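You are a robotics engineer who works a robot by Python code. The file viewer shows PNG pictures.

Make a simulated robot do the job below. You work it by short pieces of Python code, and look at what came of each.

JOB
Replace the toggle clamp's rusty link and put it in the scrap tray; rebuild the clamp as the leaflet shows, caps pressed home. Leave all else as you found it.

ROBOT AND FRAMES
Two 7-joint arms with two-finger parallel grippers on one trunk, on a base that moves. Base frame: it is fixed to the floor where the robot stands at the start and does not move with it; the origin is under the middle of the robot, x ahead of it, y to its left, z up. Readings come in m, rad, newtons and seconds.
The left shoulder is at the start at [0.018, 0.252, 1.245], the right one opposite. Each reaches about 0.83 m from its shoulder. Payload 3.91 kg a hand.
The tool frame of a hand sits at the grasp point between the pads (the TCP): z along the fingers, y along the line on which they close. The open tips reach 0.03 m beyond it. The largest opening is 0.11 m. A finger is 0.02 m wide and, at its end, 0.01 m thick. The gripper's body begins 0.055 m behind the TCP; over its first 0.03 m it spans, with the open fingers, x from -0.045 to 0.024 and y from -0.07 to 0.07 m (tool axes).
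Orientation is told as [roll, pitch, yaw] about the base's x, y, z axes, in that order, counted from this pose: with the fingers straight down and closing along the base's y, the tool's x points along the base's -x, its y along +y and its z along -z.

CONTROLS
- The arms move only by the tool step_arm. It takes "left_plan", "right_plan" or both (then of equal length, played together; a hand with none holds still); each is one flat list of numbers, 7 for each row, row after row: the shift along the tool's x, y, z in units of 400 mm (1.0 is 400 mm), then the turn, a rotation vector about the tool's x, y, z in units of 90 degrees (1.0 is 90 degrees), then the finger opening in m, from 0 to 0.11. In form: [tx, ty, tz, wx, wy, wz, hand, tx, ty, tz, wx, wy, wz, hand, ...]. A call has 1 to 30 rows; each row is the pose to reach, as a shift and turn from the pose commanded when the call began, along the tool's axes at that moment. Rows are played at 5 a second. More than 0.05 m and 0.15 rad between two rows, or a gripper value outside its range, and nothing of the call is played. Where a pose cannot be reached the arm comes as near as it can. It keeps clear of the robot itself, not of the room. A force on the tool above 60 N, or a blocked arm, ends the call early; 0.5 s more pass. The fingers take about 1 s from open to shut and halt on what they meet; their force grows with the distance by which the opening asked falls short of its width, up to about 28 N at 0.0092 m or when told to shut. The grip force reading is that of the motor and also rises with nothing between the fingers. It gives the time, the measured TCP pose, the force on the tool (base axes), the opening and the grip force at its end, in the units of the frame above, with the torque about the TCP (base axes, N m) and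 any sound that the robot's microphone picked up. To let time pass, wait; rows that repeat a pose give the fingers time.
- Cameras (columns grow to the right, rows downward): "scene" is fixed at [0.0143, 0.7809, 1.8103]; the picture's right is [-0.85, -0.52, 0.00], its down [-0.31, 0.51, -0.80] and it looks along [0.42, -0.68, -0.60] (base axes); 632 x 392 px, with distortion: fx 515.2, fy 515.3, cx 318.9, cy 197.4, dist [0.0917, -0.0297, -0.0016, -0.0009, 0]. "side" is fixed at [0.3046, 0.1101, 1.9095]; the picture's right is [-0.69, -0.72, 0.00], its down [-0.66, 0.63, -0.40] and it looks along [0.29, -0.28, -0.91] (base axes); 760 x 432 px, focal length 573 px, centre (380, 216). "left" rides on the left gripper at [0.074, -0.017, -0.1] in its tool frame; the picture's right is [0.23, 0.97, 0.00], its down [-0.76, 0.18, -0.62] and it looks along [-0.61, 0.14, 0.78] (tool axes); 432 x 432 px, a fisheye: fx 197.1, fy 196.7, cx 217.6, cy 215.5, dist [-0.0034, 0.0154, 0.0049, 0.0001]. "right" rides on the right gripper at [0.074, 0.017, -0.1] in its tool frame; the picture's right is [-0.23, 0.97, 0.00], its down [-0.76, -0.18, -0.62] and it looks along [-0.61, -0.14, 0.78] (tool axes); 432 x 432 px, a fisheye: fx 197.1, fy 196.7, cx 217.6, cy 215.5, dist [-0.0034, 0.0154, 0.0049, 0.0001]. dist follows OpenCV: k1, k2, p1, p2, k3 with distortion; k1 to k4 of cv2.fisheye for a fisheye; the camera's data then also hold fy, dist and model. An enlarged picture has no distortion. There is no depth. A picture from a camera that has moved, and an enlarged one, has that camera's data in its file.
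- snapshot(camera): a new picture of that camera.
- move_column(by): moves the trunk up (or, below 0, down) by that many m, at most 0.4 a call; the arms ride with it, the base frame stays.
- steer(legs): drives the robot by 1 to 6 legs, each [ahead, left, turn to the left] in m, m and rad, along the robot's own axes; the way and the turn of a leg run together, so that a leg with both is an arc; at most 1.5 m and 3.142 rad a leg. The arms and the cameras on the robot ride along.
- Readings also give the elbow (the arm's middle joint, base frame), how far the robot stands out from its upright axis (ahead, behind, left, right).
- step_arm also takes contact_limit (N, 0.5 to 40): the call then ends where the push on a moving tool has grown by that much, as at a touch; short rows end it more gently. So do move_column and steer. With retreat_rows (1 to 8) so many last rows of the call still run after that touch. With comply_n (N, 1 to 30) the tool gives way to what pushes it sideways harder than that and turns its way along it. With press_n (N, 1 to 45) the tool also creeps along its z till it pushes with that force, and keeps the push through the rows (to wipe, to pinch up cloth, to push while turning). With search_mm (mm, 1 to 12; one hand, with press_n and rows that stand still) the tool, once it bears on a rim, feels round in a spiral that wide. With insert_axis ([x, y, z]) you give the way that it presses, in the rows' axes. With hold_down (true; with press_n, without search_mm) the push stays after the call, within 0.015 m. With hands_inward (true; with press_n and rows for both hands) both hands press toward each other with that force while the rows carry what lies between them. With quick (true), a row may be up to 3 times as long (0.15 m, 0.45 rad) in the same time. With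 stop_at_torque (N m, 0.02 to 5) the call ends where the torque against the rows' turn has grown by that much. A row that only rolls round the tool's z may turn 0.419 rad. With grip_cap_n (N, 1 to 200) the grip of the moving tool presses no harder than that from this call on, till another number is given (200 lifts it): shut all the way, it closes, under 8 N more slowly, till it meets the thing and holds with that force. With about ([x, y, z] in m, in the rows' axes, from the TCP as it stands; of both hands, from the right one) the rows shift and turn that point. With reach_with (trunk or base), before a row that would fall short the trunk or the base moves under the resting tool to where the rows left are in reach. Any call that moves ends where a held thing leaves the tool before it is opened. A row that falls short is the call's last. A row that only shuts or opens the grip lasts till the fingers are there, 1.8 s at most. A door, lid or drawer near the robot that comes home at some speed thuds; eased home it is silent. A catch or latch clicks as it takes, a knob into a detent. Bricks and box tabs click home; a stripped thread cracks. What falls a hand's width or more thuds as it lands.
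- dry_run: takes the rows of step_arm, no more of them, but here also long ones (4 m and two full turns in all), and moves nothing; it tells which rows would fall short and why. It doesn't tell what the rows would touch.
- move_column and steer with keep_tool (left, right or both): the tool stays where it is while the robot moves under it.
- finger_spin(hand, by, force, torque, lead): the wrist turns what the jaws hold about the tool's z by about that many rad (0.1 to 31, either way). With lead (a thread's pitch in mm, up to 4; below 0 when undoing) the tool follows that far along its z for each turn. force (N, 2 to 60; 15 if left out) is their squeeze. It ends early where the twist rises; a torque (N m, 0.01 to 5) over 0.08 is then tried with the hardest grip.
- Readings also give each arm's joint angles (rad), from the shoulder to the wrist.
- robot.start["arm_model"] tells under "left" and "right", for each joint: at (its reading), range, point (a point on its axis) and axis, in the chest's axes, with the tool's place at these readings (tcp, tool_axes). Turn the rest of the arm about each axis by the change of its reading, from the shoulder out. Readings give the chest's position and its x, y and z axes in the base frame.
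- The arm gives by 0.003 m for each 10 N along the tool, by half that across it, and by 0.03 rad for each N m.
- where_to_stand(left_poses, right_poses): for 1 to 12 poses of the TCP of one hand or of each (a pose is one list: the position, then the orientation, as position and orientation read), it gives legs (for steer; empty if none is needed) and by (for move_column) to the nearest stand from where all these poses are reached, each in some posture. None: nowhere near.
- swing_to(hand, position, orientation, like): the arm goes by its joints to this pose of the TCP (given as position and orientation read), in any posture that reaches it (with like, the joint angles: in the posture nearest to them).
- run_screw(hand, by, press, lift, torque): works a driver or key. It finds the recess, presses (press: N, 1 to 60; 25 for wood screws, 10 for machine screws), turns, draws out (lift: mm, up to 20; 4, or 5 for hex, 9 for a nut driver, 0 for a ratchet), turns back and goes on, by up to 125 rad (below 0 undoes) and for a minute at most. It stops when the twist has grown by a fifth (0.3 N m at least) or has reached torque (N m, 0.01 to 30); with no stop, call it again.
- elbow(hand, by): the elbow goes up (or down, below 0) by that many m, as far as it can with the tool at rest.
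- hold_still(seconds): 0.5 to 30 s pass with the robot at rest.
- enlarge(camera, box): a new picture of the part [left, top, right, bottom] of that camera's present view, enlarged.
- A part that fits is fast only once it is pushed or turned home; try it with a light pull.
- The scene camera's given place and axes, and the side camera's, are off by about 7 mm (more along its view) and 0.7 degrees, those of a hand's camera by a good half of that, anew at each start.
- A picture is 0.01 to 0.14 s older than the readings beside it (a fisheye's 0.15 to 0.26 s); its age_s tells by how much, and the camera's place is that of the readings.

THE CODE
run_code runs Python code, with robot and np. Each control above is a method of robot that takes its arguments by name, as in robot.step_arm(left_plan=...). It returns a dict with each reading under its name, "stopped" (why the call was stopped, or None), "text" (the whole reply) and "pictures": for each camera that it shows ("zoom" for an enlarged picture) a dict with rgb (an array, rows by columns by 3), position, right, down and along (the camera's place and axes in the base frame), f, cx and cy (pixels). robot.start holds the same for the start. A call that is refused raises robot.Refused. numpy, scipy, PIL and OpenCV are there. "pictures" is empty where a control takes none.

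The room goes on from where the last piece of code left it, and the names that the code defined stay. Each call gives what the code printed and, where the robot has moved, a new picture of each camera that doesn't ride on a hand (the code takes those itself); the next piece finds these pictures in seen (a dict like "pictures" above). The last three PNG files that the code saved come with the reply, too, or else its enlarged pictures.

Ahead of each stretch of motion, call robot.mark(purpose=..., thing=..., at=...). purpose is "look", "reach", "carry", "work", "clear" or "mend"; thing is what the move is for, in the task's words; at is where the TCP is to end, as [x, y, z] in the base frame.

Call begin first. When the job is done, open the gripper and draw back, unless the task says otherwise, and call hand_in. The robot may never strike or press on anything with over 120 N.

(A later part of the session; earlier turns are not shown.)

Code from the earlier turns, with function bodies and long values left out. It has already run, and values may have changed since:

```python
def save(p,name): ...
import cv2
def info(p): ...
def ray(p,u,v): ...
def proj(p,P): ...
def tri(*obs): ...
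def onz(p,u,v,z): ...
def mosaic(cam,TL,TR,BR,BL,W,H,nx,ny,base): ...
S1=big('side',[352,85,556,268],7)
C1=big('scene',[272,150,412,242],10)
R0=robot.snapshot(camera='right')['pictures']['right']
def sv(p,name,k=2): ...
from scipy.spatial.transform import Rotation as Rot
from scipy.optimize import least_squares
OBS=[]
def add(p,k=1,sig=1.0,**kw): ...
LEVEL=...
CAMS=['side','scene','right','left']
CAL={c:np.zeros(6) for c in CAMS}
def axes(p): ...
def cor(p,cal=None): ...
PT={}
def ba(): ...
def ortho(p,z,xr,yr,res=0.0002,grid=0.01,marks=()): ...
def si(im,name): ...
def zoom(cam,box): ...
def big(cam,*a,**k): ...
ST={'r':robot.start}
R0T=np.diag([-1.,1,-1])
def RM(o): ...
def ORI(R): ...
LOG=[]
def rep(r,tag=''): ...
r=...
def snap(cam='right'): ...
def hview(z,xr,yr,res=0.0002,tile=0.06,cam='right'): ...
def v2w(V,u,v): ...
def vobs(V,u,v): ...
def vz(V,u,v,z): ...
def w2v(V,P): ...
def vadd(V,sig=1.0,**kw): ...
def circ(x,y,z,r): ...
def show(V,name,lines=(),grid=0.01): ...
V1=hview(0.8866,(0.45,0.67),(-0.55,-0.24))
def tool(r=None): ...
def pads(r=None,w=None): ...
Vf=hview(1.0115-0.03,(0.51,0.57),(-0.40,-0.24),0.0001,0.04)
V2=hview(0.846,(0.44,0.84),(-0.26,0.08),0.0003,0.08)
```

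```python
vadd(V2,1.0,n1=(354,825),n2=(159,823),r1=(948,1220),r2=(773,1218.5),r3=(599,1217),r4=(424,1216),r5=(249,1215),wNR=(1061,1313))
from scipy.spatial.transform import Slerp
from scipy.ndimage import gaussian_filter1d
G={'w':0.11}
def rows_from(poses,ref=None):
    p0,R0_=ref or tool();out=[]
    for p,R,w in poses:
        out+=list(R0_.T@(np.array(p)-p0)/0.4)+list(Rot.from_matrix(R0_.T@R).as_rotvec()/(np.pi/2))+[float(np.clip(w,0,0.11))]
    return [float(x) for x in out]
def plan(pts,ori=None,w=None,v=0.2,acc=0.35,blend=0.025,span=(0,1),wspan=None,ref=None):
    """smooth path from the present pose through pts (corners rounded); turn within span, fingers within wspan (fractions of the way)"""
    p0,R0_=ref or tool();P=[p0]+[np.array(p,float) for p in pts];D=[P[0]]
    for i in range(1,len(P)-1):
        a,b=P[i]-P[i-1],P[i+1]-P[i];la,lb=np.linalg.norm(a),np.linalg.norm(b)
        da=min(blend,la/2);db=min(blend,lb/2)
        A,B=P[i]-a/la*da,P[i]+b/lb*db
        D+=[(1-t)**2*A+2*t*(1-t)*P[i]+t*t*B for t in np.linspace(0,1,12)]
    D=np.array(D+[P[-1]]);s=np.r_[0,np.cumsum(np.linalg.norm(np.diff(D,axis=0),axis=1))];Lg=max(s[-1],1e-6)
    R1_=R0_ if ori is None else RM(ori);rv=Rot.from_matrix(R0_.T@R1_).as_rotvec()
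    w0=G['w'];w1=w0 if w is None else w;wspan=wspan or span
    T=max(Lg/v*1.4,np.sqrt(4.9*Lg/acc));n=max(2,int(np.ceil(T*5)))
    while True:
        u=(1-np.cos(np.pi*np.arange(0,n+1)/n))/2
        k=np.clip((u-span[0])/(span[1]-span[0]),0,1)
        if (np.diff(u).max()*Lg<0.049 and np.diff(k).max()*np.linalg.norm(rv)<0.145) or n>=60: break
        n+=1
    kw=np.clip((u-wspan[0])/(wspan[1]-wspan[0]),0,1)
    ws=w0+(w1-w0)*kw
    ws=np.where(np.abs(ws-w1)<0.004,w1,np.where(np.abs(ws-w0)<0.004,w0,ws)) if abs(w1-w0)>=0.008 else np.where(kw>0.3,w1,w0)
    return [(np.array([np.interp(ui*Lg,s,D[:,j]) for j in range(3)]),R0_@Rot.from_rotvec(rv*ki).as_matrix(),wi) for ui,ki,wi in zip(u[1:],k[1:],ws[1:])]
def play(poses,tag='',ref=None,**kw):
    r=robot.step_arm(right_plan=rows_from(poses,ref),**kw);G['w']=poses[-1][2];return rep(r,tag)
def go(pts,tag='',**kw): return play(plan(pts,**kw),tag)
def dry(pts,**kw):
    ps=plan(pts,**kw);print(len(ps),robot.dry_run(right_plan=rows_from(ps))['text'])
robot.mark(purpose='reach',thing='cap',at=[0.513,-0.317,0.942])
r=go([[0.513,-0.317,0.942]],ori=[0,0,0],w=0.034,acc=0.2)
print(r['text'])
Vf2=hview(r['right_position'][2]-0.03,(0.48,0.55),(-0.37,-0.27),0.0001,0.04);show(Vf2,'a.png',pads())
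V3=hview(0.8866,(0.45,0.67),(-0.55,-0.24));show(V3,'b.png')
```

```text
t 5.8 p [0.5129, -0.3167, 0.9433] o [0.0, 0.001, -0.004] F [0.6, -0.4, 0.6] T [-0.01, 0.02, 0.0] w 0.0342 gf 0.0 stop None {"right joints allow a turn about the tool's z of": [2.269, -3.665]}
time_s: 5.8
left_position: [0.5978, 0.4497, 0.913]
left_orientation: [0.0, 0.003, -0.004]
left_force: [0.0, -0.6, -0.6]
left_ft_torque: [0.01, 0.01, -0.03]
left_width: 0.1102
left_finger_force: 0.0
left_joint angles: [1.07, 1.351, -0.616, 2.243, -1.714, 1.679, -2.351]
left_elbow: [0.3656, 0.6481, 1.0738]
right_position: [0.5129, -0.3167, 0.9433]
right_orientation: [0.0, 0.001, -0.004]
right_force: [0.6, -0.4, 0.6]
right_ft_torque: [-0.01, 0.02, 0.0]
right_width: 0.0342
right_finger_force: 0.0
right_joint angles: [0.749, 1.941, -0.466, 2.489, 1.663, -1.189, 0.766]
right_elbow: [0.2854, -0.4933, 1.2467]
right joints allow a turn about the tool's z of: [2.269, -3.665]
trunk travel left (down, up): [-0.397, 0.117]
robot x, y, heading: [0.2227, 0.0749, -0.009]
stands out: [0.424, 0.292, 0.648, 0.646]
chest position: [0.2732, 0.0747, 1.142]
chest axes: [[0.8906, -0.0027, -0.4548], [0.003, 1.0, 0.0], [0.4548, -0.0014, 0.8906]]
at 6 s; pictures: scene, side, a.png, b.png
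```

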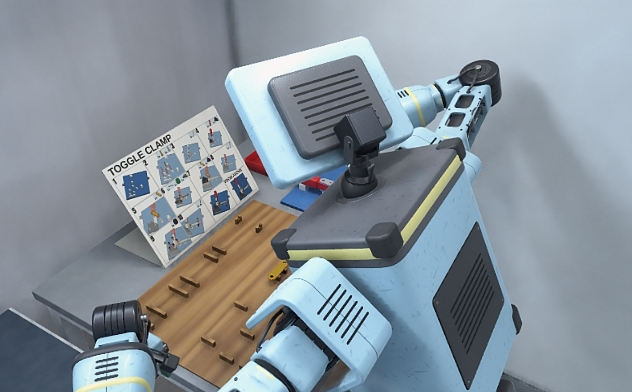

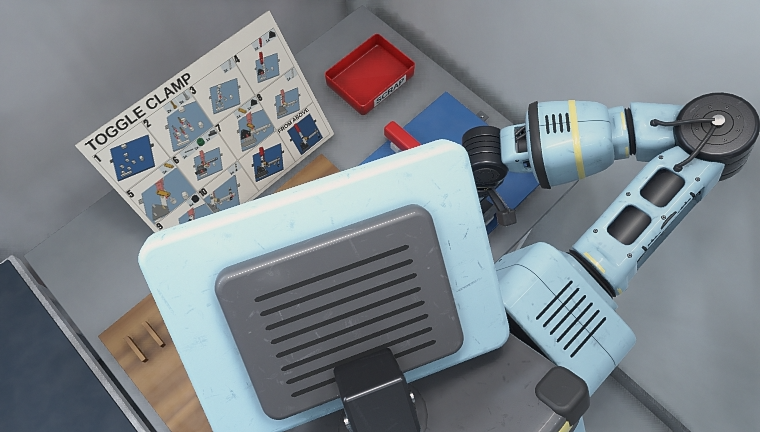

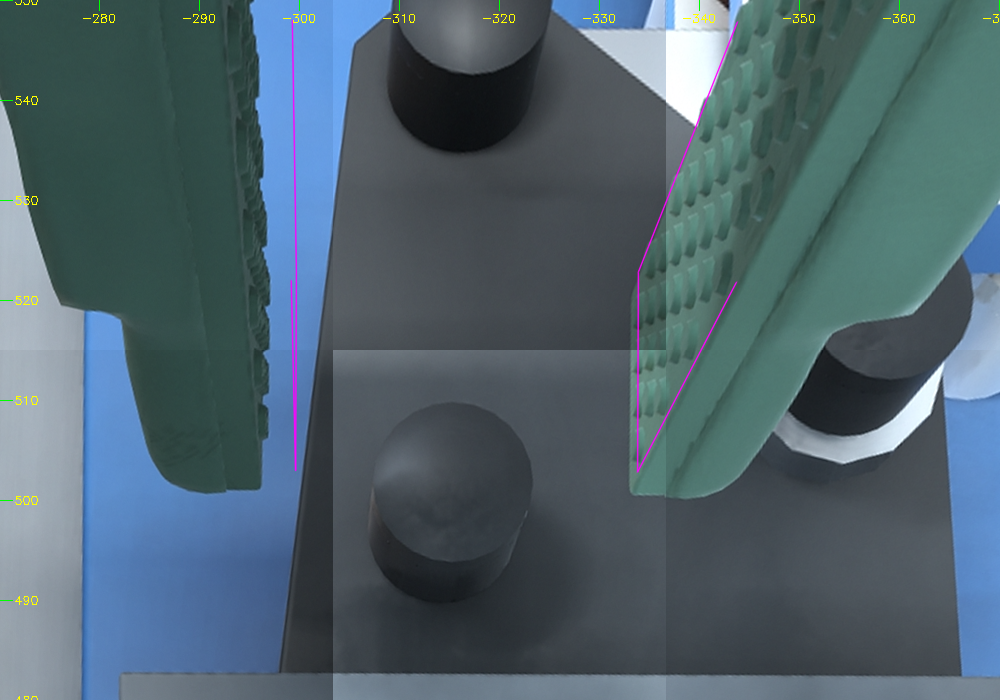

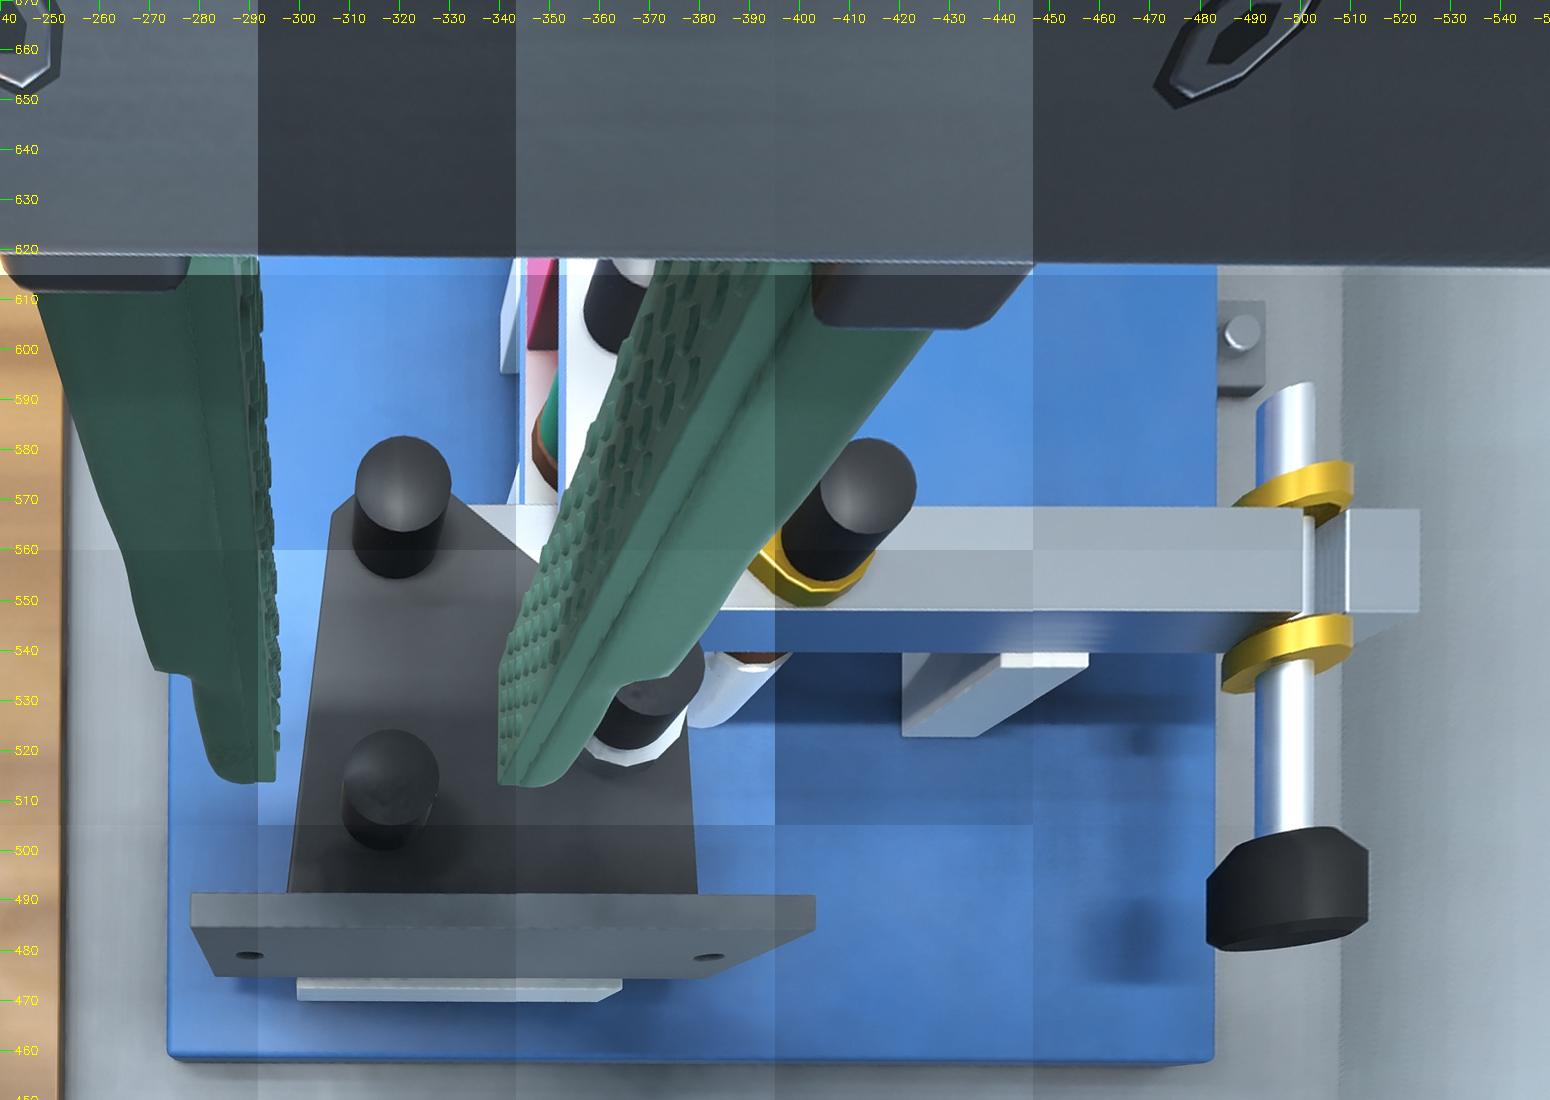

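```python
vadd(V3,0.8,bR=(1243.5,329.5),be1=(1420,509),be2=(1419,612),f1=(816,895.5),f2=(815,929),f3=(191,893),f4=(190.5,926),fh1=(709,957.5),fh2=(249.5,955.5))
vadd(V3,1.5,pNL=(166,1055),pNR=(1215,1059))
FOBS=[]
def fadd(V,pts):
    for sx,sy,u,v,sg in pts: FOBS.append((V['pin'],*vobs(V,u,v),sx,sy,V['r']['right_width'],sg))
fadd(Vf,[(1,1,193,486,1),(1,-1,1351,499,1),(-1,1,196,289,3),(-1,-1,1353,299,3)])
fadd(Vf2,[(1,1,262,489,1),(1,-1,630,495,1),(-1,-1,631,297,3)])
# nominal camera pose in tool frame
for V in (V1,V3):
    p,R=tool(V['r']);print(R.T@(V['pin']['position']-p),Rot.from_matrix(R.T@axes(V['pin'])).as_rotvec())
p,R=tool(robot.start);print(R.T@(R0['position']-p),Rot.from_matrix(R.T@axes(R0)).as_rotvec())
CT=np.mean([tool(r_)[1].T@(pp['position']-tool(r_)[0]) for r_,pp in((V1['r'],V1['pin']),(V3['r'],V3['pin']),(robot.start,R0))],0)
CR=Rot.from_matrix([tool(r_)[1].T@axes(pp) for r_,pp in((V1['r'],V1['pin']),(V3['r'],V3['pin']),(robot.start,R0))]).mean().as_matrix()
FP=np.array([0.01,0.0007,0.03])
def ba(ps=0.0003,rs=0.001,fs=1e-5,zs=0.001,keep=True):
    names=sorted({o[3] for o in OBS})
    for n in names:
        if n not in PT: PT[n]=tri(*[(cor(o[0]),o[1],o[2]) for o in OBS if o[3]==n])[0]
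    key=lambda p:(p['cam'],)+tuple(np.round(p['position'],4))
    keys=sorted({key(o[0]) for o in OBS});ki=np.array([keys.index(key(o[0])) for o in OBS]);nk=len(keys)
    x0=np.concatenate([CAL[c] for c in CAMS]+[FP,np.zeros(4),np.zeros(6*nk)]+[PT[n] for n in names])
    Ms=np.array([axes(o[0]) for o in OBS]);Ps=np.array([o[0]['position'] for o in OBS])
    xy=np.array([[(o[1]-o[0]['cx'])/o[0]['f'],(o[2]-o[0]['cy'])/o[0]['f']] for o in OBS]);w=np.array([o[0]['f']/o[4] for o in OBS])/np.sqrt(1+(xy**2).sum(1))
    ci=np.array([CAMS.index(o[0]['cam']) for o in OBS]);pi=np.array([names.index(o[3]) for o in OBS])
    F=np.array([o[1:] for o in FOBS])
    def f(x):
        cal=x[:24].reshape(4,6);fp=x[24:27];fo=x[27:31];dp=x[31:31+6*nk].reshape(-1,6);P=x[31+6*nk:].reshape(-1,3)
        Q=np.einsum('nji,nj->ni',Ms,P[pi]-Ps)-cal[ci,:3]-dp[ki,:3]
        Q=Rot.from_rotvec(-cal[ci,3:]-dp[ki,3:]).apply(Q)
        r=[((Q[:,:2]/Q[:,2:]*(1+fo[ci,None])-xy)*w[:,None]).ravel()]
        T=np.stack([F[:,2]*fp[0],F[:,3]*(F[:,4]/2+fp[1]),0*F[:,0]+fp[2]],-1)
        Q=Rot.from_rotvec(-cal[2,3:]).apply((T-CT)@CR-cal[2,:3])
        r.append(((Q[:,:2]/Q[:,2:]*1000*(1+fo[2])-F[:,:2])/F[:,5:6]/2).ravel())
        r.append((cal/np.array([[.005,.005,.008,.008,.008,.008]]*2+[[.0025,.0025,.005,.004,.004,.004]]*2)).ravel())
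        r.append((fp-[0.01,0.0007,0.03])/[0.0005,0.0005,zs]);r.append(fo/fs);r.append((dp/np.array([ps]*3+[rs]*3)).ravel())
        for g in LEVEL:
            z=P[[names.index(n) for n in g],2]; r.append((z-z.mean())/0.0002)
        return np.concatenate(r)
    s=least_squares(f,x0,x_scale=0.001)
    if keep:
        for i,c in enumerate(CAMS): CAL[c]=s.x[6*i:6*i+6]
        for i,n in enumerate(names): PT[n]=s.x[31+6*nk+3*i:34+6*nk+3*i]
    res=s.fun[:2*len(OBS)].reshape(-1,2)
    print('cost',s.cost,'rms',np.sqrt((res**2).mean()),[(o[0]['cam'],o[3],r.round(1)) for o,r in zip(OBS,res) if np.abs(r).max()>2])
    print(' fing',s.fun[2*len(OBS):2*len(OBS)+2*len(F)].round(1),'\n cal',s.x[12:18],'fp',s.x[24:27],'fo',s.x[27:31],'h2',s.x[31+6*nk+3*names.index('h2'):][:3])
    s.dp={k:d for k,d in zip(keys,s.x[31:31+6*nk].reshape(-1,6)) if k[0]=='right'}
    return s
s=ba(fs=0.01,keep=False);s=ba(zs=0.005,keep=False);s=ba()
for k,d in s.dp.items(): print(d)
for n in PT: print(n,PT[n],end='; ')
```

```text
[ 0.0742  0.0162 -0.1014] [-0.4793 -0.6021  1.7255]
[ 0.074   0.0169 -0.1002] [-0.4784 -0.6031  1.7232]
[ 0.0735  0.0176 -0.1025] [-0.481  -0.6032  1.7228]
cost 32.34671876716066 rms 0.4450127384228537 []
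 fing [-0.4 -0.7  0.2  0.5 -0.   0.1  0.1  0.2  0.  -0.5  0.1  0.6 -0.   0.2] 
 cal [-0.0032  0.0008  0.0073 -0.0004 -0.0011 -0.0009] fp [0.0097 0.0008 0.0296] fo [ 0.0006  0.0019  0.0012 -0.0009] h2 [ 0.6439 -0.3668  0.8854]
cost 32.04745214101506 rms 0.440454827953214 []
 fing [-0.3 -0.6  0.1  0.5  0.   0.2  0.1  0.2 -0.  -0.5  0.1  0.6  0.   0.3] 
 cal [-0.0031  0.002   0.006  -0.0004 -0.0012 -0.001 ] fp [0.0097 0.0008 0.0277] fo [-0.  0.  0. -0.] h2 [ 0.6441 -0.3668  0.8872]
cost 32.48237536661897 rms 0.44156065140767387 []
 fing [-0.4 -0.7  0.2  0.5 -0.   0.1  0.1  0.2  0.  -0.5  0.1  0.6 -0.   0.2] 
 cal [-0.0031  0.0009  0.0074 -0.0003 -0.0012 -0.0009] fp [0.0097 0.0009 0.0296] fo [-0.  0.  0. -0.] h2 [ 0.644  -0.3668  0.8854]
[-0.0003 -0.0001  0.0002  0.0002 -0.001   0.0004]
[-0.0001 -0.     -0.      0.0004 -0.0006  0.0004]
[ 0.0004  0.0001 -0.0001 -0.0006  0.0016 -0.0005]
bL [ 0.6681 -0.2552  0.8255]; bR [ 0.6685 -0.5595  0.8256]; be1 [ 0.5784 -0.5364  0.8756]; be2 [ 0.5571 -0.5363  0.8756]; f1 [ 0.4926 -0.4014  0.8894]; f2 [ 0.4863 -0.4013  0.8893]; f3 [ 0.4926 -0.282   0.8895]; f4 [ 0.4863 -0.2819  0.8894]; fh1 [ 0.4859 -0.3917  0.8686]; fh2 [ 0.4859 -0.2917  0.8688]; h1 [ 0.6691 -0.3667  0.8855]; h2 [ 0.644  -0.3668  0.8854]; n1 [ 0.5934 -0.0312  0.846 ]; n2 [0.5936 0.0265 0.846 ]; pFL [ 0.7665 -0.2673  0.8313]; pFR [ 0.7664 -0.5457  0.8313]; pNL [ 0.4689 -0.2671  0.8314]; pNR [ 0.4687 -0.5455  0.8313]; r1 [ 0.4783 -0.2018  0.8292]; r2 [ 0.4785 -0.1468  0.8292]; r3 [ 0.4787 -0.092   0.8293]; r4 [ 0.4786 -0.0372  0.8293]; r5 [0.4786 0.0179 0.8293]; wFL [0.847  0.3316 0.8247]; wFR [ 0.8472 -0.2368  0.8247]; wNR [ 0.4491 -0.2365  0.8248];
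at 6 s; pictures: none, as the robot has not moved
```

```python
vadd(V1,1,cA=(399,493),cB=(388,777.5),cC=(640,676),cD=(639.5,265),cE=(850,492.5))
vadd(V3,1,cA=(403.5,483.5),cB=(391.5,777),cE=(868,485.5))
add(S1,1,1.5,cA=(653,792),cB=(793,924),cC=(862,767),cD=(660,594),cE=(860,600))
add(C1,1,1.5,cA=(730,459),cB=(892,522),cC=(911,408),cD=(686,330),cE=(863,315))
CT=np.array([0.074,0.017,-0.1])
s=ba()
for n in 'cA cB cC cD cE h1 h2 be1 be2 n1 n2 wNR pNL f1'.split(): print(n,PT[n])
def ctool(p=None):
    p=p or snap();R=axes(p)@CR.T;return p['position']-R@CT,R
def cst():
    p,R=ctool();print('cam-derived',p,ORI(R));return p,R
cst()
ls=[]
for n in 'ABCDE':
    c=PT['c'+n];ls+=[circ(*c,0.009),circ(c[0],c[1],c[2]-0.012,0.009)]
show(V1,'a.png',ls)
```

```text
cost 39.656103758193915 rms 0.47611582160151217 []
 fing [-0.3 -0.6  0.1  0.4  0.   0.2  0.1  0.2 -0.  -0.4  0.1  0.5  0.   0.3] 
 cal [-0.0031  0.0016  0.0067 -0.0006 -0.0016 -0.0012] fp [0.0097 0.0008 0.0298] fo [-0.  0.  0. -0.] h2 [ 0.6442 -0.3669  0.8867]
cA [ 0.5685 -0.322   0.8934]
cB [ 0.5138 -0.32    0.8927]
cC [ 0.5316 -0.3673  0.8976]
cD [ 0.6083 -0.3669  0.8987]
cE [ 0.5683 -0.4088  0.8938]
h1 [ 0.6693 -0.367   0.8867]
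h2 [ 0.6442 -0.3669  0.8867]
be1 [ 0.5786 -0.5365  0.8768]
be2 [ 0.5573 -0.5365  0.8768]
n1 [ 0.5936 -0.0315  0.8471]
n2 [0.5938 0.0262 0.8472]
wNR [ 0.4493 -0.2367  0.826 ]
pNL [ 0.469  -0.2673  0.8326]
f1 [ 0.4928 -0.4015  0.8906]
cam-derived [ 0.5129 -0.3169  0.9435] [-0.001   0.0016 -0.0036]
at 6 s; pictures: a.png
```

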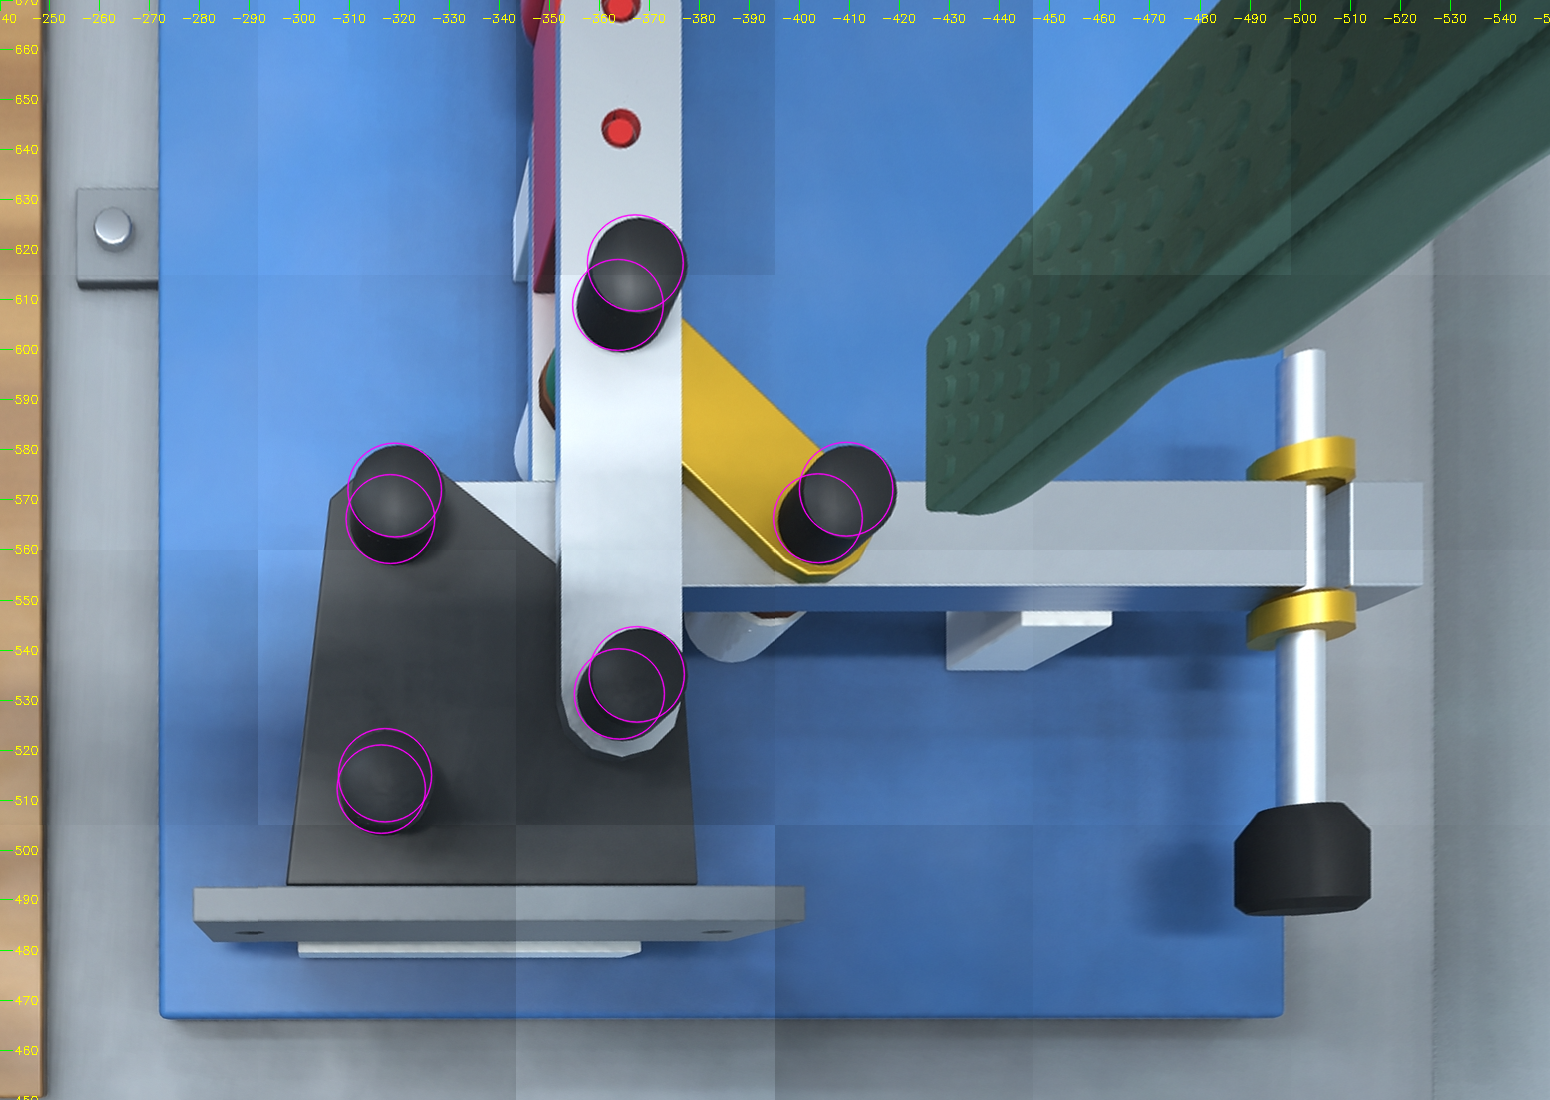

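```python
def go(pts,tag='',**kw):
    ref=ctool();r=play(plan(pts,ref=ref,**kw),tag,ref=ref);p,R=ctool()
    print('   at',p,ORI(R),'err mm',(p-np.array(pts[-1]))*1000);return r
def rel(ds,w=None,tag='',**kw):
    ref=ctool();ws=w if isinstance(w,list) else [G['w'] if w is None else w]*len(ds)
    r=play([(ref[0]+np.array(d,float),ref[1],wi) for d,wi in zip(ds,ws)],tag,ref=ref,**kw);p,R=ctool();print('   at',p,ORI(R));return r
def grip(w,**kw): return rel([[0,0,0]],w,'grip',**kw)
robot.mark(purpose='reach',thing='cap',at=[0.5138,-0.320,0.914])
go([[0.5138,-0.320,0.914]],ori=[0,0,0],acc=0.2)
grip(0.0)
print(ST['r']['text'])
V=hview(0.8815,(0.47,0.60),(-0.42,-0.28),0.00015,0.05);show(V,'a.png');Vb0=V
```

```text
t 7.3 p [0.5137, -0.3202, 0.9122] o [0.004, -0.001, -0.001] F [-0.1, 0.7, 0.0] T [0.0, 0.03, 0.0] w 0.0342 gf 0.0 stop None {"right joints allow a turn about the tool's z of": [2.094, -3.665]}
   at [ 0.5133 -0.3191  0.9142] [ 0.0021 -0.0011  0.0006] err mm [-0.4806  0.8555  0.2453]
grip t 7.8 p [0.5137, -0.32, 0.9122] o [0.004, -0.001, -0.001] F [0.7, 0.3, -0.5] T [-0.04, 0.01, 0.01] w 0.0171 gf 28.9 stop None {'left_mean force': [-0.18, -0.1, 0.31], 'right_mean force': [0.09, -0.05, 0.23], "right joints allow a turn about the tool's z of": [2.094, -3.665]}
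   at [ 0.5133 -0.3191  0.9143] [ 0.0019 -0.0012  0.0005]
time_s: 7.8
left_position: [0.5977, 0.4498, 0.9128]
left_orientation: [0.0, 0.003, -0.004]
left_force: [0.3, -0.3, 0.5]
left_mean force: [-0.18, -0.1, 0.31]
left_ft_torque: [0.0, 0.02, -0.03]
left_width: 0.1102
left_finger_force: 0.0
left_joint angles: [1.068, 1.351, -0.616, 2.243, -1.716, 1.679, -2.351]
left_elbow: [0.3656, 0.6481, 1.0738]
right_position: [0.5137, -0.32, 0.9122]
right_orientation: [0.004, -0.001, -0.001]
right_force: [0.7, 0.3, -0.5]
right_mean force: [0.09, -0.05, 0.23]
right_ft_torque: [-0.04, 0.01, 0.01]
right_width: 0.0171
right_finger_force: 28.9
right_joint angles: [0.693, 1.894, -0.52, 2.475, 1.55, -1.145, 0.787]
right_elbow: [0.292, -0.497, 1.2281]
right joints allow a turn about the tool's z of: [2.094, -3.665]
trunk travel left (down, up): [-0.397, 0.117]
robot x, y, heading: [0.2227, 0.0749, -0.009]
stands out: [0.424, 0.292, 0.648, 0.65]
chest position: [0.2731, 0.0749, 1.142]
chest axes: [[0.8906, -0.0027, -0.4547], [0.003, 1.0, 0.0], [0.4547, -0.0013, 0.8906]]
at 8 s; pictures: scene, side, a.png
```

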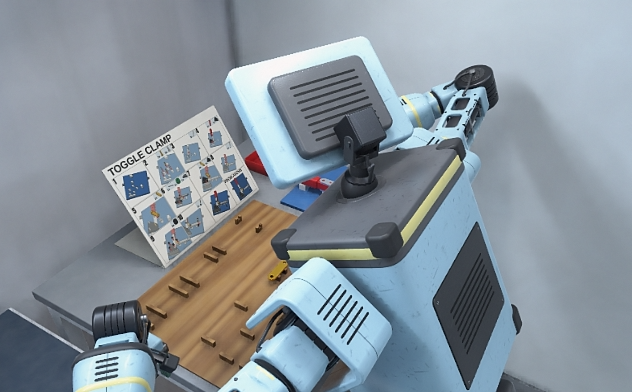

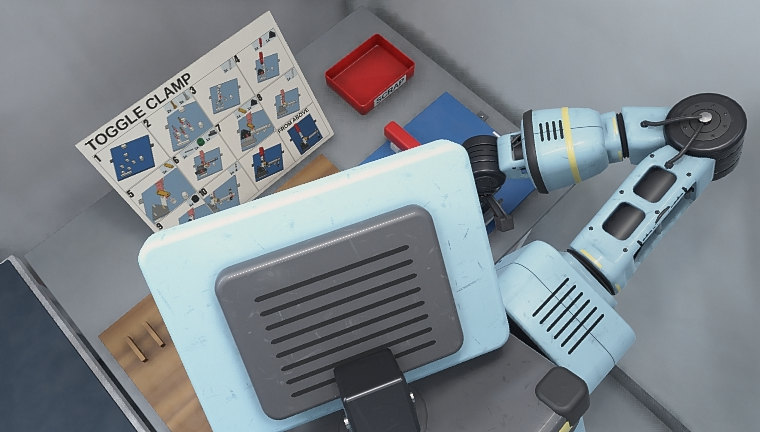

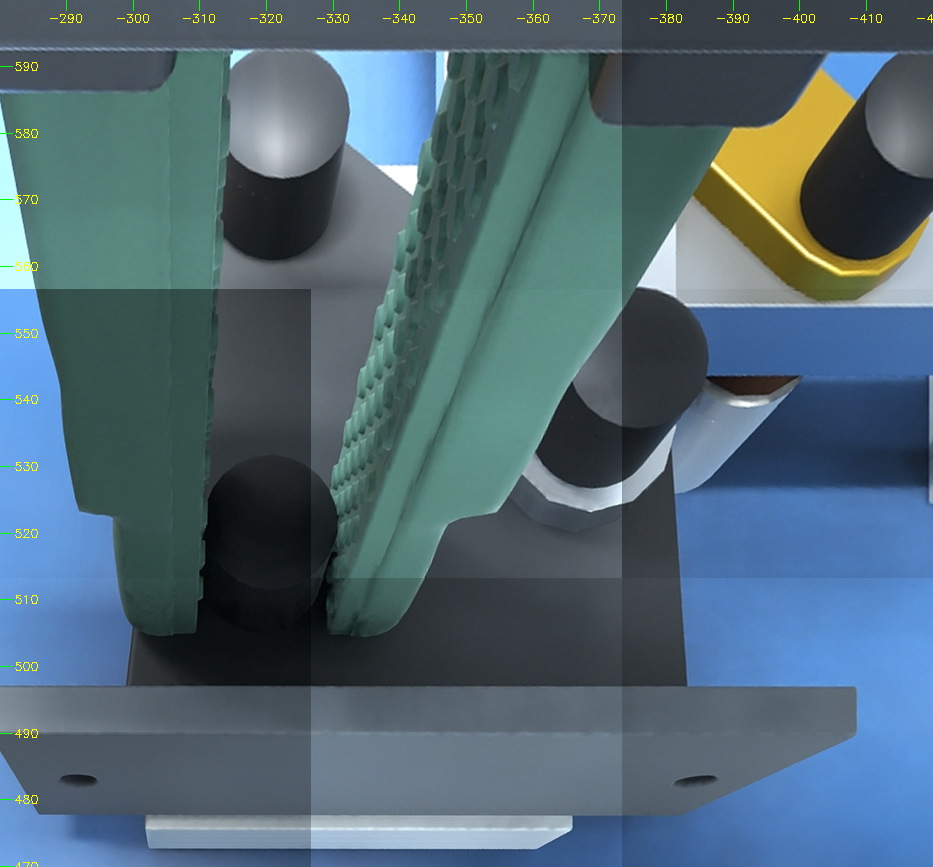

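```python
def chk(V,**kw):
    for n,(u,v) in kw.items(): print(n,((vz(V,u,v,PT[n][2])-PT[n])[:2]*1000).round(2),end='; ')
    print()
chk(V,fh1=(695,780),fh2=(78.5,780),f1=(857,688),f2=(856,736))
vadd(V,1.2,fh1=(695,780),fh2=(78.5,780),f1=(857,688),f2=(856,736))
GP={'B':ctool()}
robot.mark(purpose='work',thing='cap',at=[0.5138,-0.320,0.922])
r=rel([[0,0,0.002],[0,0,0.004],[0,0,0.006],[0,0,0.008]],contact_limit=30)
V=hview(0.8815,(0.47,0.60),(-0.42,-0.28),0.00015,0.05);show(V,'a.png')
```

```text
fh1 [0.45 0.55]; fh2 [0.48 1.42]; f1 [0.26 0.18]; f2 [-0.07  0.22]; 
 t 8.9 p [0.5138, -0.3183, 0.9196] o [0.002, -0.001, 0.001] F [-0.5, 0.9, -0.7] T [0.01, 0.01, 0.0] w 0.0171 gf 28.0 stop None {"right joints allow a turn about the tool's z of": [2.094, -3.665], 'heard': 'pop'}
   at [ 0.514  -0.3196  0.9199] [ 0.0016 -0.0016  0.0005]
at 9 s; pictures: scene, side, a.png
```

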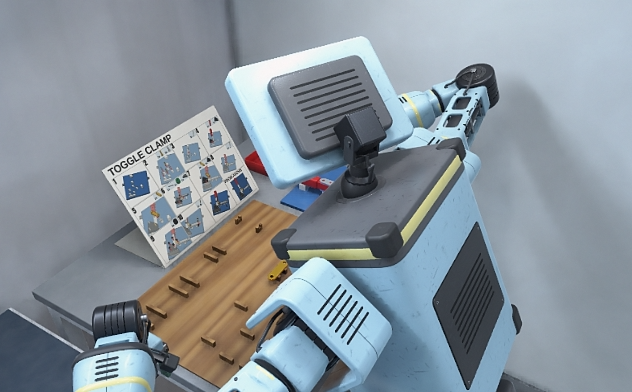

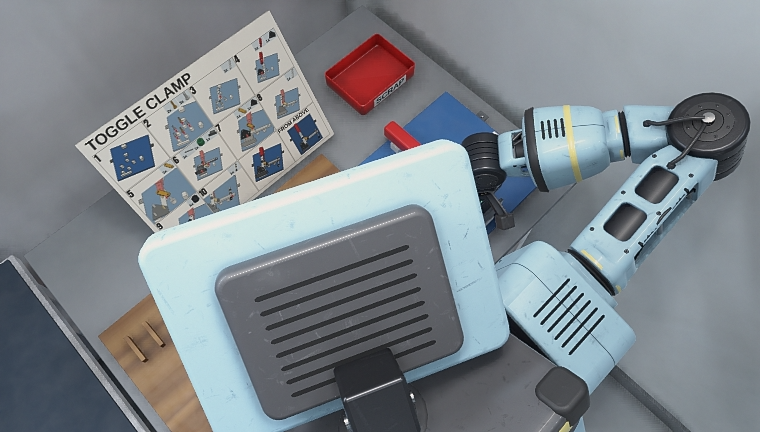

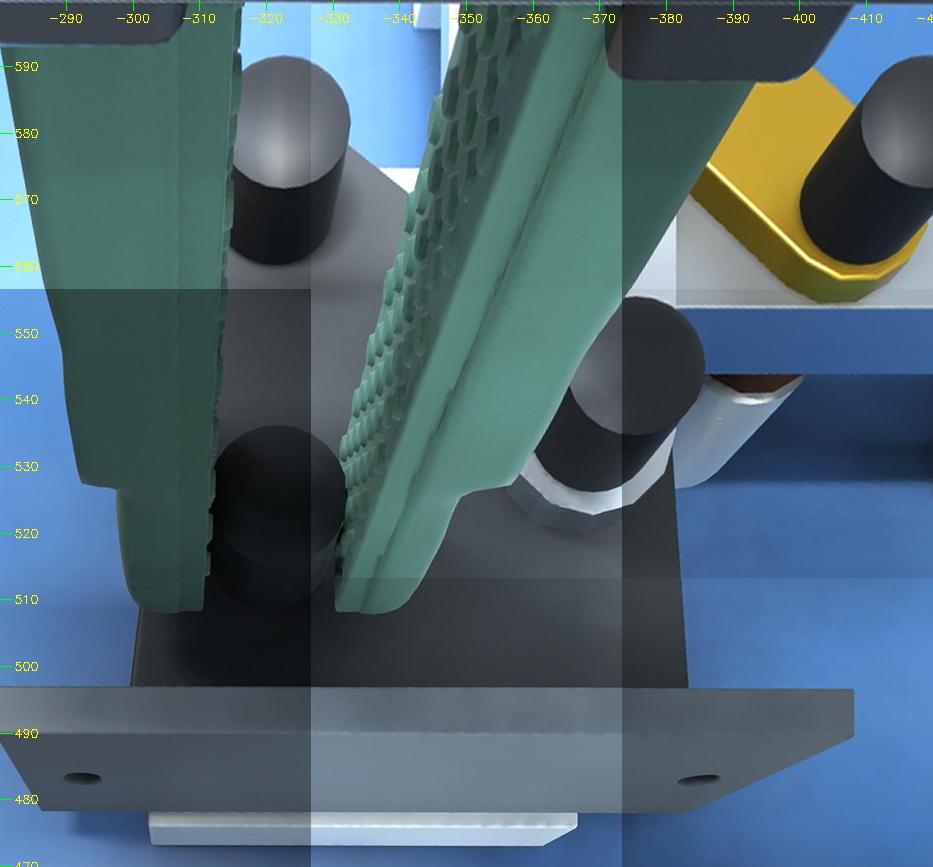

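```python
SPOT={'B':(0.60,-0.21),'A':(0.635,-0.21),'C':(0.67,-0.21),'E':(0.705,-0.21),'D':(0.74,-0.21)}
ZB=0.826
p,_=ctool()
pts=[[p[0]+0.0003,p[1],0.955],[0.60,-0.21,0.93],[0.60,-0.21,0.867]]
dry(pts,ori=[0,0,0])
def dryw(wps):
    print(robot.dry_run(right_plan=rows_from([(np.array(w_[:3]),RM([0,0,w_[3]]),0.03) for w_ in wps]))['text'])
h=np.pi/2
print('bar -90');dryw([[0.568,-0.44,0.96,0],[0.568,-0.44,0.96,-h],[0.568,-0.44,0.895,-h],[0.568,-0.44,0.95,-h],[0.607,-0.1,0.95,-h],[0.607,0.19,0.92,-h],[0.607,0.19,0.873,-h]])
print('bar +90');dryw([[0.568,-0.44,0.96,0],[0.568,-0.44,0.96,h],[0.568,-0.44,0.895,h],[0.568,-0.44,0.95,h],[0.607,-0.1,0.95,h],[0.607,0.19,0.92,h],[0.607,0.19,0.873,h]])
print('strap');dryw([[0.6,-0.367,0.95,0],[0.62,-0.1,0.94,h/2],[0.542,0.235,0.91,h],[0.542,0.235,0.872,h]])
print('cheek');dryw([[0.535,-0.34,0.95,0],[0.77,0.158,0.91,0],[0.77,0.158,0.872,0]])
print('newlink');dryw([[0.6,-0.367,0.95,0],[0.594,-0.003,0.91,h],[0.594,-0.003,0.872,h]])
print('tray');dryw([[0.6,-0.38,0.95,0.8],[0.89,-0.43,0.93,0.8],[0.89,-0.43,0.86,0.8]])
```

```text
9 every row is in reach
bar -90
right hand would fall short: row 6, 7 (row 6: the arm would meet the robot's body; short by 0.05 m and 0.0 rad; another posture of the arm reaches the last pose; with reach_with the robot looks for a place from which the rows are in reach)
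bar +90
every row is in reach
strap
every row is in reach
cheek
every row is in reach
newlink
every row is in reach
tray
right hand would fall short: row 2, 3 (row 2: the arm is stretched; short by 0.01 m and 0.0 rad; the last pose is in reach with the trunk moved by -0.05 m; with reach_with the robot looks for a place from which the rows are in reach)
at 9 s; pictures: scene, side
```

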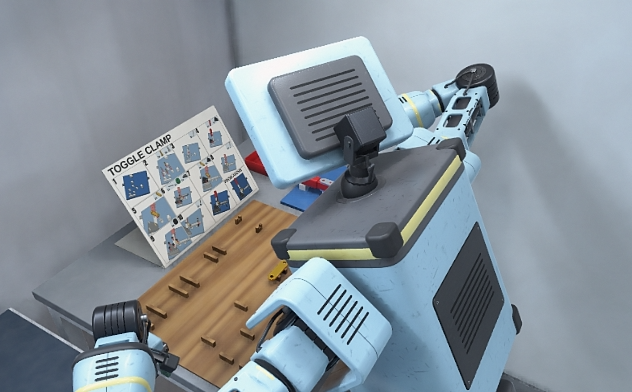

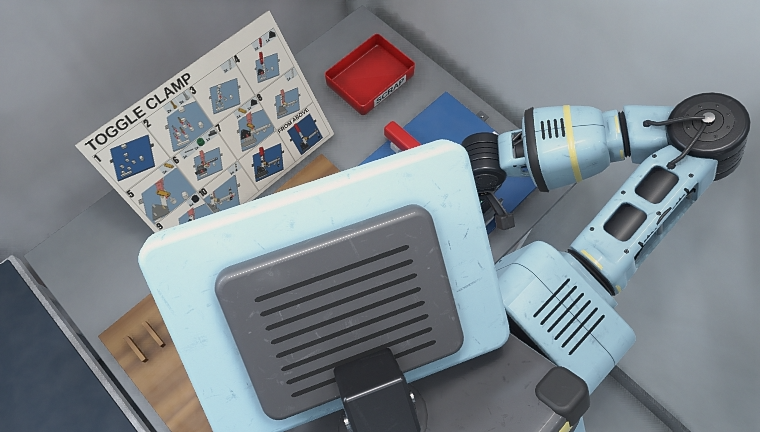

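```python
robot.mark(purpose='carry',thing='cap',at=[0.60,-0.21,0.859])
go([[p[0]+0.0003,p[1],0.955],[0.60,-0.21,0.93],[0.60,-0.21,0.864]],ori=[0,0,0])
def down(d,step=0.002,lim=3,**kw):
    n=int(np.ceil(d/step-1e-6));return rel([[0,0,-d*(i+1)/n] for i in range(n)],tag='down',contact_limit=lim,**kw)
r=down(0.009,0.0015)
print(r['text'])
V=hview(ZB,(0.55,0.67),(-0.28,-0.14),0.00015,0.05);show(V,'a.png',pads())
```

```text
t 11.5 p [0.6012, -0.2092, 0.865] o [0.004, -0.001, -0.001] F [-0.1, 0.9, -0.2] T [-0.01, 0.04, 0.02] w 0.0171 gf 27.9 stop None {"right joints allow a turn about the tool's z of": [1.745, -4.189]}
   at [ 0.6018 -0.2102  0.8662] [ 0.0027 -0.0012 -0.0003] err mm [ 1.8172 -0.1547  2.2454]
down t 13.6 p [0.6005, -0.2097, 0.8573] o [0.002, -0.001, -0.001] F [0.6, -0.3, 0.8] T [0.02, -0.01, 0.0] w 0.0171 gf 28.0 stop stopped in row 6 (right hand): the force on the tool changed by as much as was asked; the commanded pose now lies on the row's line, as far along as the tool got {"right joints allow a turn about the tool's z of": [1.745, -4.189], 'stopped in row 6 (right hand)': "the force on the tool changed by as much as was asked; the commanded pose now lies on the row's line, as far along as the tool got"}
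   at [ 0.6006 -0.2103  0.8587] [-0.0001 -0.0019 -0.0002]
time_s: 13.6
left_position: [0.5978, 0.4495, 0.9129]
left_orientation: [0.0, 0.003, -0.004]
left_force: [-0.1, -0.6, 0.0]
left_ft_torque: [0.02, -0.01, 0.0]
left_width: 0.1102
left_finger_force: 0.2
left_joint angles: [1.072, 1.349, -0.614, 2.244, -1.712, 1.682, -2.349]
left_elbow: [0.3621, 0.6487, 1.0738]
right_position: [0.6005, -0.2097, 0.8573]
right_orientation: [0.002, -0.001, -0.001]
right_force: [0.6, -0.3, 0.8]
right_ft_torque: [0.02, -0.01, 0.0]
right_width: 0.0171
right_finger_force: 28.0
right_joint angles: [-0.463, 2.299, 0.464, 2.278, 1.518, -0.855, 1.216]
right_elbow: [0.4937, -0.417, 1.2485]
right joints allow a turn about the tool's z of: [1.745, -4.189]
trunk travel left (down, up): [-0.397, 0.118]
robot x, y, heading: [0.2227, 0.0749, -0.009]
stands out: [0.424, 0.292, 0.648, 0.57]
chest position: [0.2727, 0.075, 1.1419]
chest axes: [[0.8901, -0.0027, -0.4558], [0.003, 1.0, 0.0], [0.4558, -0.0013, 0.8901]]
stopped in row 6 (right hand): the force on the tool changed by as much as was asked; the commanded pose now lies on the row's line, as far along as the tool got
at 14 s; pictures: scene, side, a.png
```

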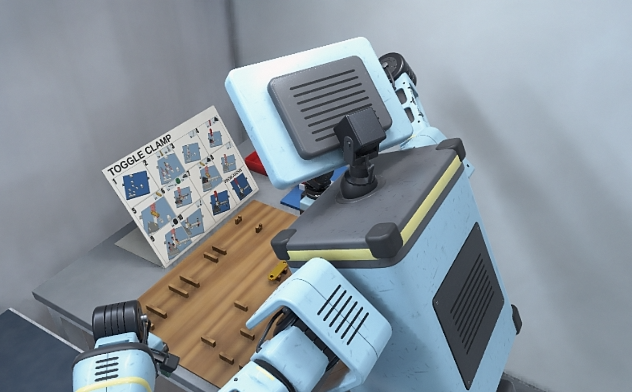

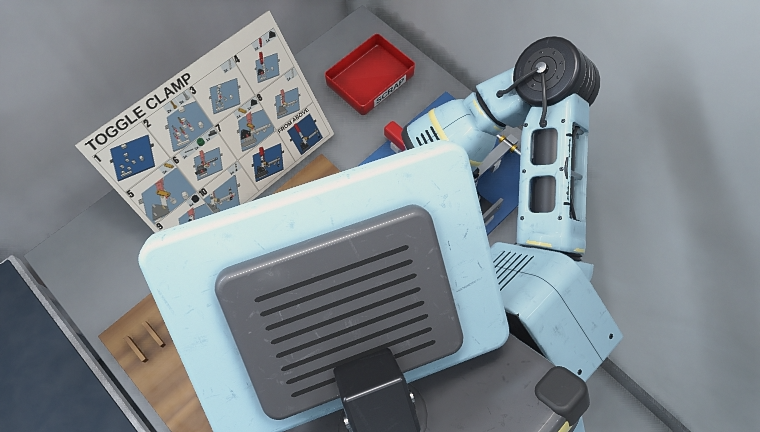

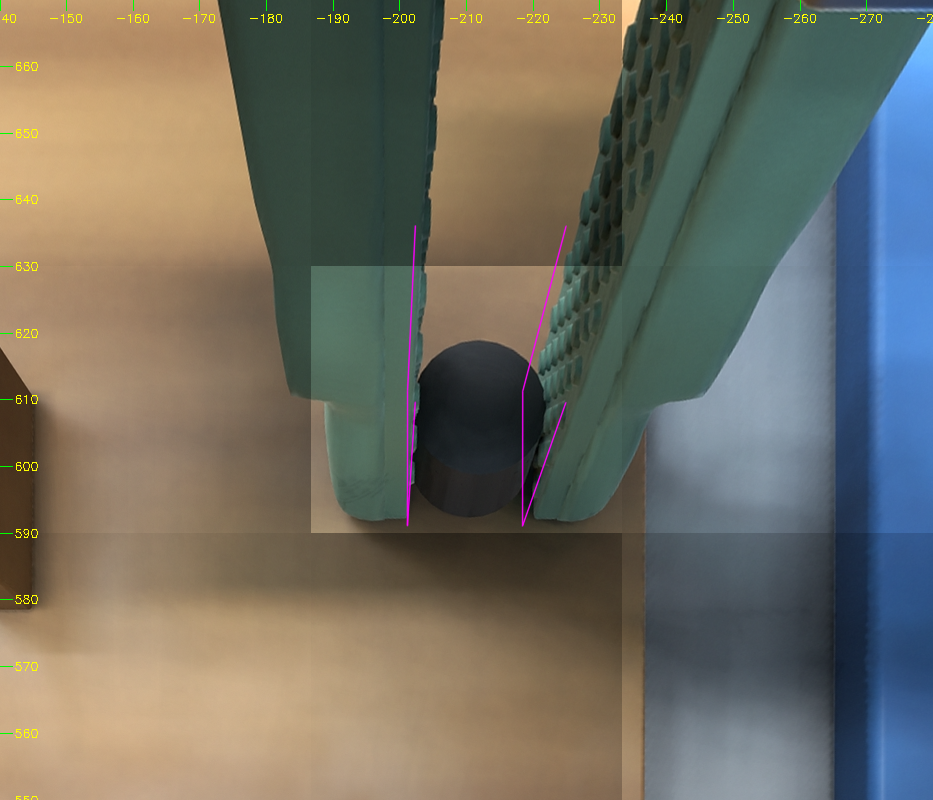

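```python
PP={'B':ctool()}
def to_cap(n):
    c=PT['c'+n];zg=c[2]+0.0212
    p,_=ctool()
    robot.mark(purpose='clear',thing='cap',at=[float(p[0]),float(p[1]),0.93])
    grip(0.034)
    robot.mark(purpose='reach',thing='cap',at=[float(c[0]),float(c[1]),float(zg)])
    r=go([[p[0],p[1],0.955],[c[0],c[1],0.96],[c[0],c[1],zg+0.013]],ori=[0,0,0])
    assert r['stopped'] is None
    V=hview(0.8815,(0.47,0.68),(-0.44,-0.27),0.00015,0.055)
    r=go([[c[0],c[1],zg]],ori=[0,0,0],acc=0.2);assert r['stopped'] is None
    r=grip(0.0);assert 0.015<r['right_width']<0.019
    GP[n]=ctool()
    robot.mark(purpose='work',thing='cap',at=[float(c[0]),float(c[1]),float(zg+0.012)])
    r=rel([[0,0,0.003*(i+1)] for i in range(4)],tag='pull',contact_limit=30)
    return V
def park_cap(n):
    p,_=ctool();x,y=SPOT[n]
    robot.mark(purpose='carry',thing='cap',at=[x,y,0.859])
    r=go([[p[0],p[1],0.962],[x,y,0.945],[x,y,0.862]],ori=[0,0,0]);assert r['stopped'] is None
    r=down(0.009,0.0015);PP[n]=ctool()
VA=to_cap('A');show(VA,'a.png')
V=hview(0.8815,(0.49,0.62),(-0.42,-0.28),0.00015,0.05);show(V,'b.png')
```

```text
grip t 14.1 p [0.5989, -0.2102, 0.8566] o [0.002, -0.001, -0.001] F [0.5, 0.4, 0.0] T [0.0, 0.0, -0.04] w 0.0345 gf 0.1 stop None {'left_mean force': [0.09, -0.13, 0.04], 'right_mean force': [-0.22, 0.15, 0.06], "right joints allow a turn about the tool's z of": [1.745, -4.189]}
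   at [ 0.5994 -0.2095  0.8581] [ 0.0013 -0.0025  0.0014]
 t 16.4 p [0.5696, -0.3219, 0.9268] o [0.002, -0.001, 0.001] F [-1.0, 0.2, 0.3] T [0.02, 0.03, -0.01] w 0.0345 gf 0.0 stop None {"right joints allow a turn about the tool's z of": [2.269, -3.665]}
   at [ 0.5699 -0.323   0.9272] [ 0.0022 -0.0023 -0.0002] err mm [ 1.4615 -0.9751 -0.3831]
 t 17.3 p [0.5675, -0.3228, 0.914] o [-0.003, 0.005, -0.001] F [-0.4, 0.4, -0.1] T [0.0, 0.01, 0.0] w 0.0345 gf 0.1 stop None {"right joints allow a turn about the tool's z of": [2.094, -3.665]}
   at [ 0.5665 -0.322   0.9143] [-0.0033  0.0065  0.0011] err mm [-1.9997  0.0606 -0.3388]
grip t 18.1 p [0.5669, -0.3222, 0.9136] o [-0.003, 0.005, -0.001] F [-1.1, -0.1, -0.8] T [0.03, -0.02, -0.02] w 0.0172 gf 28.5 stop None {'left_mean force': [0.12, 0.37, 0.06], 'right_mean force': [0.02, 0.11, -0.12], "right joints allow a turn about the tool's z of": [2.094, -3.665]}
   at [ 0.568  -0.3218  0.9138] [-0.0028  0.0064  0.0007]
pull t 19.2 p [0.5679, -0.321, 0.9266] o [-0.003, 0.005, -0.001] F [0.0, 0.5, 0.2] T [0.01, -0.01, 0.04] w 0.0172 gf 28.2 stop None {"right joints allow a turn about the tool's z of": [2.269, -3.665], 'heard': 'pop'}
   at [ 0.567  -0.3206  0.9263] [-0.003   0.0061  0.0011]
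at 19 s; pictures: scene, side, a.png, b.png
```

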